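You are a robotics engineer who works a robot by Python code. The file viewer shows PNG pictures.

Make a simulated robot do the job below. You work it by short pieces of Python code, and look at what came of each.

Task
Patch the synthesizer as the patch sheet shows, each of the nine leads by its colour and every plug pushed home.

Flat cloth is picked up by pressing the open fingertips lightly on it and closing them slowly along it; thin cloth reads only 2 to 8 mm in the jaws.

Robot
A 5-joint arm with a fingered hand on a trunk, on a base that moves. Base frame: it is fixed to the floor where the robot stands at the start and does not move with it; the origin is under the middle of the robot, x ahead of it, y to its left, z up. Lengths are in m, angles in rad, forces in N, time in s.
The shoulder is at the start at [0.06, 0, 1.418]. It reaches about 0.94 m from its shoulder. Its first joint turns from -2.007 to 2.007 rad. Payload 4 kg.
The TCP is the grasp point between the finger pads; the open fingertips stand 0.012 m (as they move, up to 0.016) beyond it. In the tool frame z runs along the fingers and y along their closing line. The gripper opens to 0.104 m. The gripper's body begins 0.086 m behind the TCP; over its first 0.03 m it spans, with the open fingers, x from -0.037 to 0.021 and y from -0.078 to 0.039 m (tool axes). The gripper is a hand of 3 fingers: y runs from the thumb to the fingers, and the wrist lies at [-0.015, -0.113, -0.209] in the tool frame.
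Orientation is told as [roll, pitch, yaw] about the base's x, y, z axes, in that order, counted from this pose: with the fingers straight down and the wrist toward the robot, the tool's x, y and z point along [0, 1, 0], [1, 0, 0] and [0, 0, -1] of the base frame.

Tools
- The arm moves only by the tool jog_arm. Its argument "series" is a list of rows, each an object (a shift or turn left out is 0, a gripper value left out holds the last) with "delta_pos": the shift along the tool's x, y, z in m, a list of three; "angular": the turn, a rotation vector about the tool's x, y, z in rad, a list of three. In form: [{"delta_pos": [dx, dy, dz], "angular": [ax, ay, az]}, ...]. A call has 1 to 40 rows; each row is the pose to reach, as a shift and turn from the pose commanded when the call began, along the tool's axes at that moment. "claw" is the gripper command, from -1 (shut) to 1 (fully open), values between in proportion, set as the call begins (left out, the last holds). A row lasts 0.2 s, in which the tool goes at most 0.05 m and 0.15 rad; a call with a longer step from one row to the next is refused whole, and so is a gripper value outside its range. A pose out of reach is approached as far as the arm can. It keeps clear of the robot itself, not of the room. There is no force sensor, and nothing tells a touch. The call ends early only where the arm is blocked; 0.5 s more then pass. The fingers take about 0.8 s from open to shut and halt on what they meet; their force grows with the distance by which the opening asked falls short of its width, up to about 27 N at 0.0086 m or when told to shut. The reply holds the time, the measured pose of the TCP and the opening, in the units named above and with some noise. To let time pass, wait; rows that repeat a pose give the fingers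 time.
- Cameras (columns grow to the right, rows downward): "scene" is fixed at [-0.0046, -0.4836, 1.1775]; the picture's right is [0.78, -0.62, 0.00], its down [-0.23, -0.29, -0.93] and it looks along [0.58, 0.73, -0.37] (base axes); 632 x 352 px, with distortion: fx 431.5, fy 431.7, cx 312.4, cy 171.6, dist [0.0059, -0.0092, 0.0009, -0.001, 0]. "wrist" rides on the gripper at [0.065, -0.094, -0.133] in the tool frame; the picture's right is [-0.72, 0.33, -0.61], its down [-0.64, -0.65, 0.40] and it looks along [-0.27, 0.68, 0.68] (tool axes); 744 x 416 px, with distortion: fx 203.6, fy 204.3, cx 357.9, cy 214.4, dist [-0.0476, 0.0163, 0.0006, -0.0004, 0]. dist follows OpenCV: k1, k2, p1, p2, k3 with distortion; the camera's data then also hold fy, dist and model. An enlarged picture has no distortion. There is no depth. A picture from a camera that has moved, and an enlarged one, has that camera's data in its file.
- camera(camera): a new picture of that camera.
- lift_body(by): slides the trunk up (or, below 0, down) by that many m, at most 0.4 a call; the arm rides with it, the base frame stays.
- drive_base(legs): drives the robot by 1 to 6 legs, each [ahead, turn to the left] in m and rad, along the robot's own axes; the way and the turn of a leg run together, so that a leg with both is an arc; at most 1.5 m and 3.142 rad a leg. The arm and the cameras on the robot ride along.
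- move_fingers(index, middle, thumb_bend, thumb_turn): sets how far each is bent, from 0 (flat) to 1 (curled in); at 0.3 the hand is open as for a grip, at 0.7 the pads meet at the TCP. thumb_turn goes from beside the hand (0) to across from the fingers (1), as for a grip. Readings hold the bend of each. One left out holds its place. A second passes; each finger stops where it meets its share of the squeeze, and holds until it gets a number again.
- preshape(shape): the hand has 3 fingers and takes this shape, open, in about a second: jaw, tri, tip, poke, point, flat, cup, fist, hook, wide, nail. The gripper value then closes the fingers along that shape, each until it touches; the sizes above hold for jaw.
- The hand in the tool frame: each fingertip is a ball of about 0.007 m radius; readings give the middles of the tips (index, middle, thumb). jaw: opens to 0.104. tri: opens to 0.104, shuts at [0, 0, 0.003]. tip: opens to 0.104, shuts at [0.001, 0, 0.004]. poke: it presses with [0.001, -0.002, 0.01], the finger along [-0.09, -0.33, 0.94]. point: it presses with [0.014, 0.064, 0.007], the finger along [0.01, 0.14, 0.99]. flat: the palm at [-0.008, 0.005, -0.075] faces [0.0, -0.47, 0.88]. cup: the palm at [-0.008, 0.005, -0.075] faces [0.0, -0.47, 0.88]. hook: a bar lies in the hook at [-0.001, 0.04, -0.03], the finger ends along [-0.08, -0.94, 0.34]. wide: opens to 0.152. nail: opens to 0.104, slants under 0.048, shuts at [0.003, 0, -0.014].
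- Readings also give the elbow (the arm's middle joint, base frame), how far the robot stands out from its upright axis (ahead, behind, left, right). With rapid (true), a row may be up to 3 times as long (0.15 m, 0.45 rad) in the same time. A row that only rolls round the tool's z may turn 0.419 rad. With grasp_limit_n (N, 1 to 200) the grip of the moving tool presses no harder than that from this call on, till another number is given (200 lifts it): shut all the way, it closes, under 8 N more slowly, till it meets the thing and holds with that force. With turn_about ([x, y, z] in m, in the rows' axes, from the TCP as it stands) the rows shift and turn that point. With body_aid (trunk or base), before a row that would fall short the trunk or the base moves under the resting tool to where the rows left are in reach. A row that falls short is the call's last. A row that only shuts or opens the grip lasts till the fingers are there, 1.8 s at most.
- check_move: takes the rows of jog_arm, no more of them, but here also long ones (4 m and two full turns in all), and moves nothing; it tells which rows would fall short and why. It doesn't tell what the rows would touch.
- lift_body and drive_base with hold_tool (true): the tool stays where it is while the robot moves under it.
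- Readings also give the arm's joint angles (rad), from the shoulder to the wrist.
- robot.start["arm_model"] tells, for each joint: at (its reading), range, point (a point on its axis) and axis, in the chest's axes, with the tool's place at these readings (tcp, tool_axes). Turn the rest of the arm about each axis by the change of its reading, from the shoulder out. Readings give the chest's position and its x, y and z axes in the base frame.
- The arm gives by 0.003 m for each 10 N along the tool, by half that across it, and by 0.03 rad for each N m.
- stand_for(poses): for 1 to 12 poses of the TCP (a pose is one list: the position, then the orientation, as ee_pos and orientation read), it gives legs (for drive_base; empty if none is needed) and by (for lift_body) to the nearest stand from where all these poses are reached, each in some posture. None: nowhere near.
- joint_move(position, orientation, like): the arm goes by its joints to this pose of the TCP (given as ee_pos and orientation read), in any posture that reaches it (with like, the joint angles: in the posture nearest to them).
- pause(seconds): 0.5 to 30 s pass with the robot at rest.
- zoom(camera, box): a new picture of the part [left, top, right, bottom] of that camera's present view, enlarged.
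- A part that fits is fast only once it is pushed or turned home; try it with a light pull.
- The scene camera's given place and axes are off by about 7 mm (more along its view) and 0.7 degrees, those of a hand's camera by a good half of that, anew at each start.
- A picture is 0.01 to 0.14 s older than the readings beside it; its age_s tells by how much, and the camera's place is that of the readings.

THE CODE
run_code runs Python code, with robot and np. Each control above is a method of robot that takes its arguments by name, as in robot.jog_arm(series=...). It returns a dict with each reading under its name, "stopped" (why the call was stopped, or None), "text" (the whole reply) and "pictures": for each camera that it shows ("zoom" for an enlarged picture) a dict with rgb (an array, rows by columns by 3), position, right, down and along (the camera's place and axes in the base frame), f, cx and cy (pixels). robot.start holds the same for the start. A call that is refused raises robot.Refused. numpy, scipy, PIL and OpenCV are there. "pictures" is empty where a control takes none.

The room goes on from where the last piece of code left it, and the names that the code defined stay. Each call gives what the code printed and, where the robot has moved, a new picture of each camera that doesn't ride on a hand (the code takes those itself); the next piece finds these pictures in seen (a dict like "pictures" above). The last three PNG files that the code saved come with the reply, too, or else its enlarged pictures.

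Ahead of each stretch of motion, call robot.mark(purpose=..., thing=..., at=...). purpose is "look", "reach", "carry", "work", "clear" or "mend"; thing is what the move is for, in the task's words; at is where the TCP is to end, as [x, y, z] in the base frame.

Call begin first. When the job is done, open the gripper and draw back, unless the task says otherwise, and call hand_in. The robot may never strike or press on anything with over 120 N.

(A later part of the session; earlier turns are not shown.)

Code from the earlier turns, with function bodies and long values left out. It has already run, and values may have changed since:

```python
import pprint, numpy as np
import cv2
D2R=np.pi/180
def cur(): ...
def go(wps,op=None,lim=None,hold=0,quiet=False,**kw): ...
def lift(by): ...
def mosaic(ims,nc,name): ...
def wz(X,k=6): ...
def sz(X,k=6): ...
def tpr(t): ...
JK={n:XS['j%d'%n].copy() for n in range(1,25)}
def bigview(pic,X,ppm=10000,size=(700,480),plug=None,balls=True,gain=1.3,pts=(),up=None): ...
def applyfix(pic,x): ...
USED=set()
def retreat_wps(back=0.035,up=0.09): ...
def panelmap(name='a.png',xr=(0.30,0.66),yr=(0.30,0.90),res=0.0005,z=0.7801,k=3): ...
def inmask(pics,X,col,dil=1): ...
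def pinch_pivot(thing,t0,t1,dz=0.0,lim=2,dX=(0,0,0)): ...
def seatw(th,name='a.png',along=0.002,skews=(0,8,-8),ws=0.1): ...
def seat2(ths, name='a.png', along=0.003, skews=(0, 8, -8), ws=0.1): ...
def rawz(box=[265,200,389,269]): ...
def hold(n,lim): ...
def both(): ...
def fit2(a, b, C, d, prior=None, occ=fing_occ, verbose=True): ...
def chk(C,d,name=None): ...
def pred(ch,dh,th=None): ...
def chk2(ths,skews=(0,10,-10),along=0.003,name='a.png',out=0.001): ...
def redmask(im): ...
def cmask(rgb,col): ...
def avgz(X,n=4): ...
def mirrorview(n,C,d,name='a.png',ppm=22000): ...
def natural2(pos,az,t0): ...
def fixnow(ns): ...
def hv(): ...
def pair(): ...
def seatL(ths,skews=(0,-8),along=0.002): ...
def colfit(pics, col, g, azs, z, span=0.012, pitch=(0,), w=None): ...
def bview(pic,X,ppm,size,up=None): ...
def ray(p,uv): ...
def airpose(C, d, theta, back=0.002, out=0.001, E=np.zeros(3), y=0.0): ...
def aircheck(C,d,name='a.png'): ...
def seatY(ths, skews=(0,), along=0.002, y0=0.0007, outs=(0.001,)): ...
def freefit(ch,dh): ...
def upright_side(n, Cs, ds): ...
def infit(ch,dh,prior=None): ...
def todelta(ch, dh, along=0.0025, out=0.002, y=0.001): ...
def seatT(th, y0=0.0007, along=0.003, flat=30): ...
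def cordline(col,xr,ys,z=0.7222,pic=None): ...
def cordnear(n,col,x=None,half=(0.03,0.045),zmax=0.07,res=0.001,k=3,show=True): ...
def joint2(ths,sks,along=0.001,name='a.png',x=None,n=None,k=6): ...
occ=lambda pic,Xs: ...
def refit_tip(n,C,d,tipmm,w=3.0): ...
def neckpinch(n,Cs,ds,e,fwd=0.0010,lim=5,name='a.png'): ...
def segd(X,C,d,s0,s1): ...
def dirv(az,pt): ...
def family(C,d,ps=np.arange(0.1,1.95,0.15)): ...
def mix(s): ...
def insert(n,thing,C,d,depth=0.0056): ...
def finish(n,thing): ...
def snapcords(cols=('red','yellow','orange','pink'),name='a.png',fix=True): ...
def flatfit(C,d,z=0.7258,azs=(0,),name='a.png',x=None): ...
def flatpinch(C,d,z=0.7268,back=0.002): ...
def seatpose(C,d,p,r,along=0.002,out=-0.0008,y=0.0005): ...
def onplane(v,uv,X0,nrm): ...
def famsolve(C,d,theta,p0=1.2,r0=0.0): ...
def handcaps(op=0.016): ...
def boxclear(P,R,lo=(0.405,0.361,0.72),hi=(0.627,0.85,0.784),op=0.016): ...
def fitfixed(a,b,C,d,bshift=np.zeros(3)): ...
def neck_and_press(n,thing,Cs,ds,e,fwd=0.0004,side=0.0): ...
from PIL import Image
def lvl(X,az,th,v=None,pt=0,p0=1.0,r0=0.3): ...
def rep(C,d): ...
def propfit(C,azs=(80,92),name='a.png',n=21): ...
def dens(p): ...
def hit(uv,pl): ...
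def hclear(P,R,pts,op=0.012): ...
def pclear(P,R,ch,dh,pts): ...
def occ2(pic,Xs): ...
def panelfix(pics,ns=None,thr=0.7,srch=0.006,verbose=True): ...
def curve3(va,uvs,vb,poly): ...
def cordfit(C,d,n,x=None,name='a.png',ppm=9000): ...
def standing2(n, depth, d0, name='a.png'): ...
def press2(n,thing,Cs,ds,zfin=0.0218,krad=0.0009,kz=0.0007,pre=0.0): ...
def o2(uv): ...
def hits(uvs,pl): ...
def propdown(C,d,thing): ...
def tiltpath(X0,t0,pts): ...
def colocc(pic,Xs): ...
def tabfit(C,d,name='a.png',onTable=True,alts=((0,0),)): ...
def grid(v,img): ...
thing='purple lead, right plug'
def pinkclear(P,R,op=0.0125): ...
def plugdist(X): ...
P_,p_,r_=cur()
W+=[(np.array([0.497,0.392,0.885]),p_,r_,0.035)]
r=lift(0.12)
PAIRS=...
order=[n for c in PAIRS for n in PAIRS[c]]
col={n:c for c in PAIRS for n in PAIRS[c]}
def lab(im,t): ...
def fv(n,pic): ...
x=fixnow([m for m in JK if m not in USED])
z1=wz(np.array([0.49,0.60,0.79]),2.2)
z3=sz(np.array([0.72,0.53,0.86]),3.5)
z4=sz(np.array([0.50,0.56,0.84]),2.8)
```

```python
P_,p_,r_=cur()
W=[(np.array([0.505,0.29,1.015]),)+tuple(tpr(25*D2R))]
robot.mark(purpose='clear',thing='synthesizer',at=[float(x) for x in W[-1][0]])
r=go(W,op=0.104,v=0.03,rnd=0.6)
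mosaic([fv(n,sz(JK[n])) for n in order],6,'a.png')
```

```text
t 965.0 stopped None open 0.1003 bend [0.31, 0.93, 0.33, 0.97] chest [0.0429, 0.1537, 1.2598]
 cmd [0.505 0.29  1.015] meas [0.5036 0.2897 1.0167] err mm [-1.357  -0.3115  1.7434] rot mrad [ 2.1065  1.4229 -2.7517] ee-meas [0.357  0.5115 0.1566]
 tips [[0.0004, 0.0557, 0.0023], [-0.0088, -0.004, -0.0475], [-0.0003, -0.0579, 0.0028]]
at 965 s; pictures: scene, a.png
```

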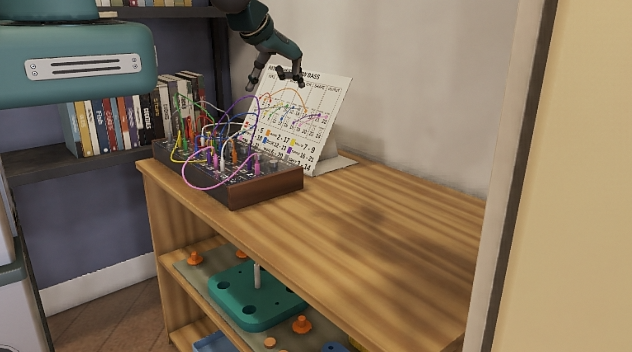

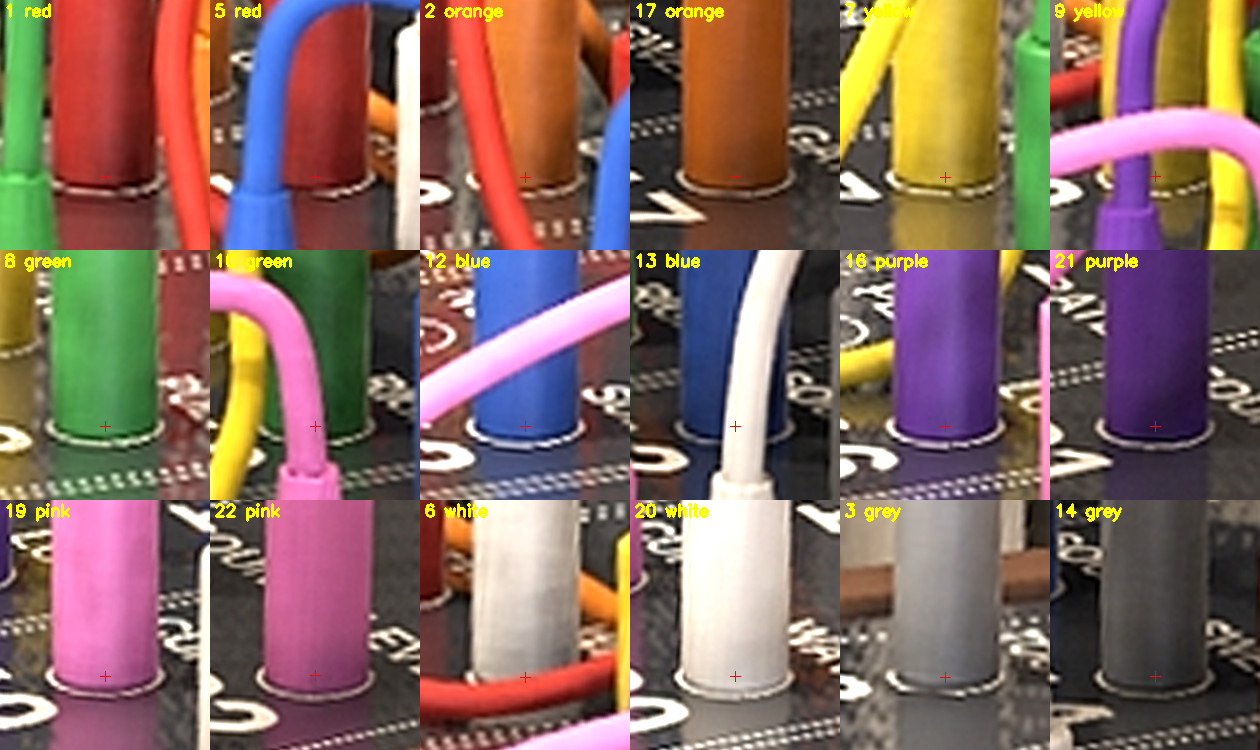

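Request:
hand_in()

```text
Handed in.
```

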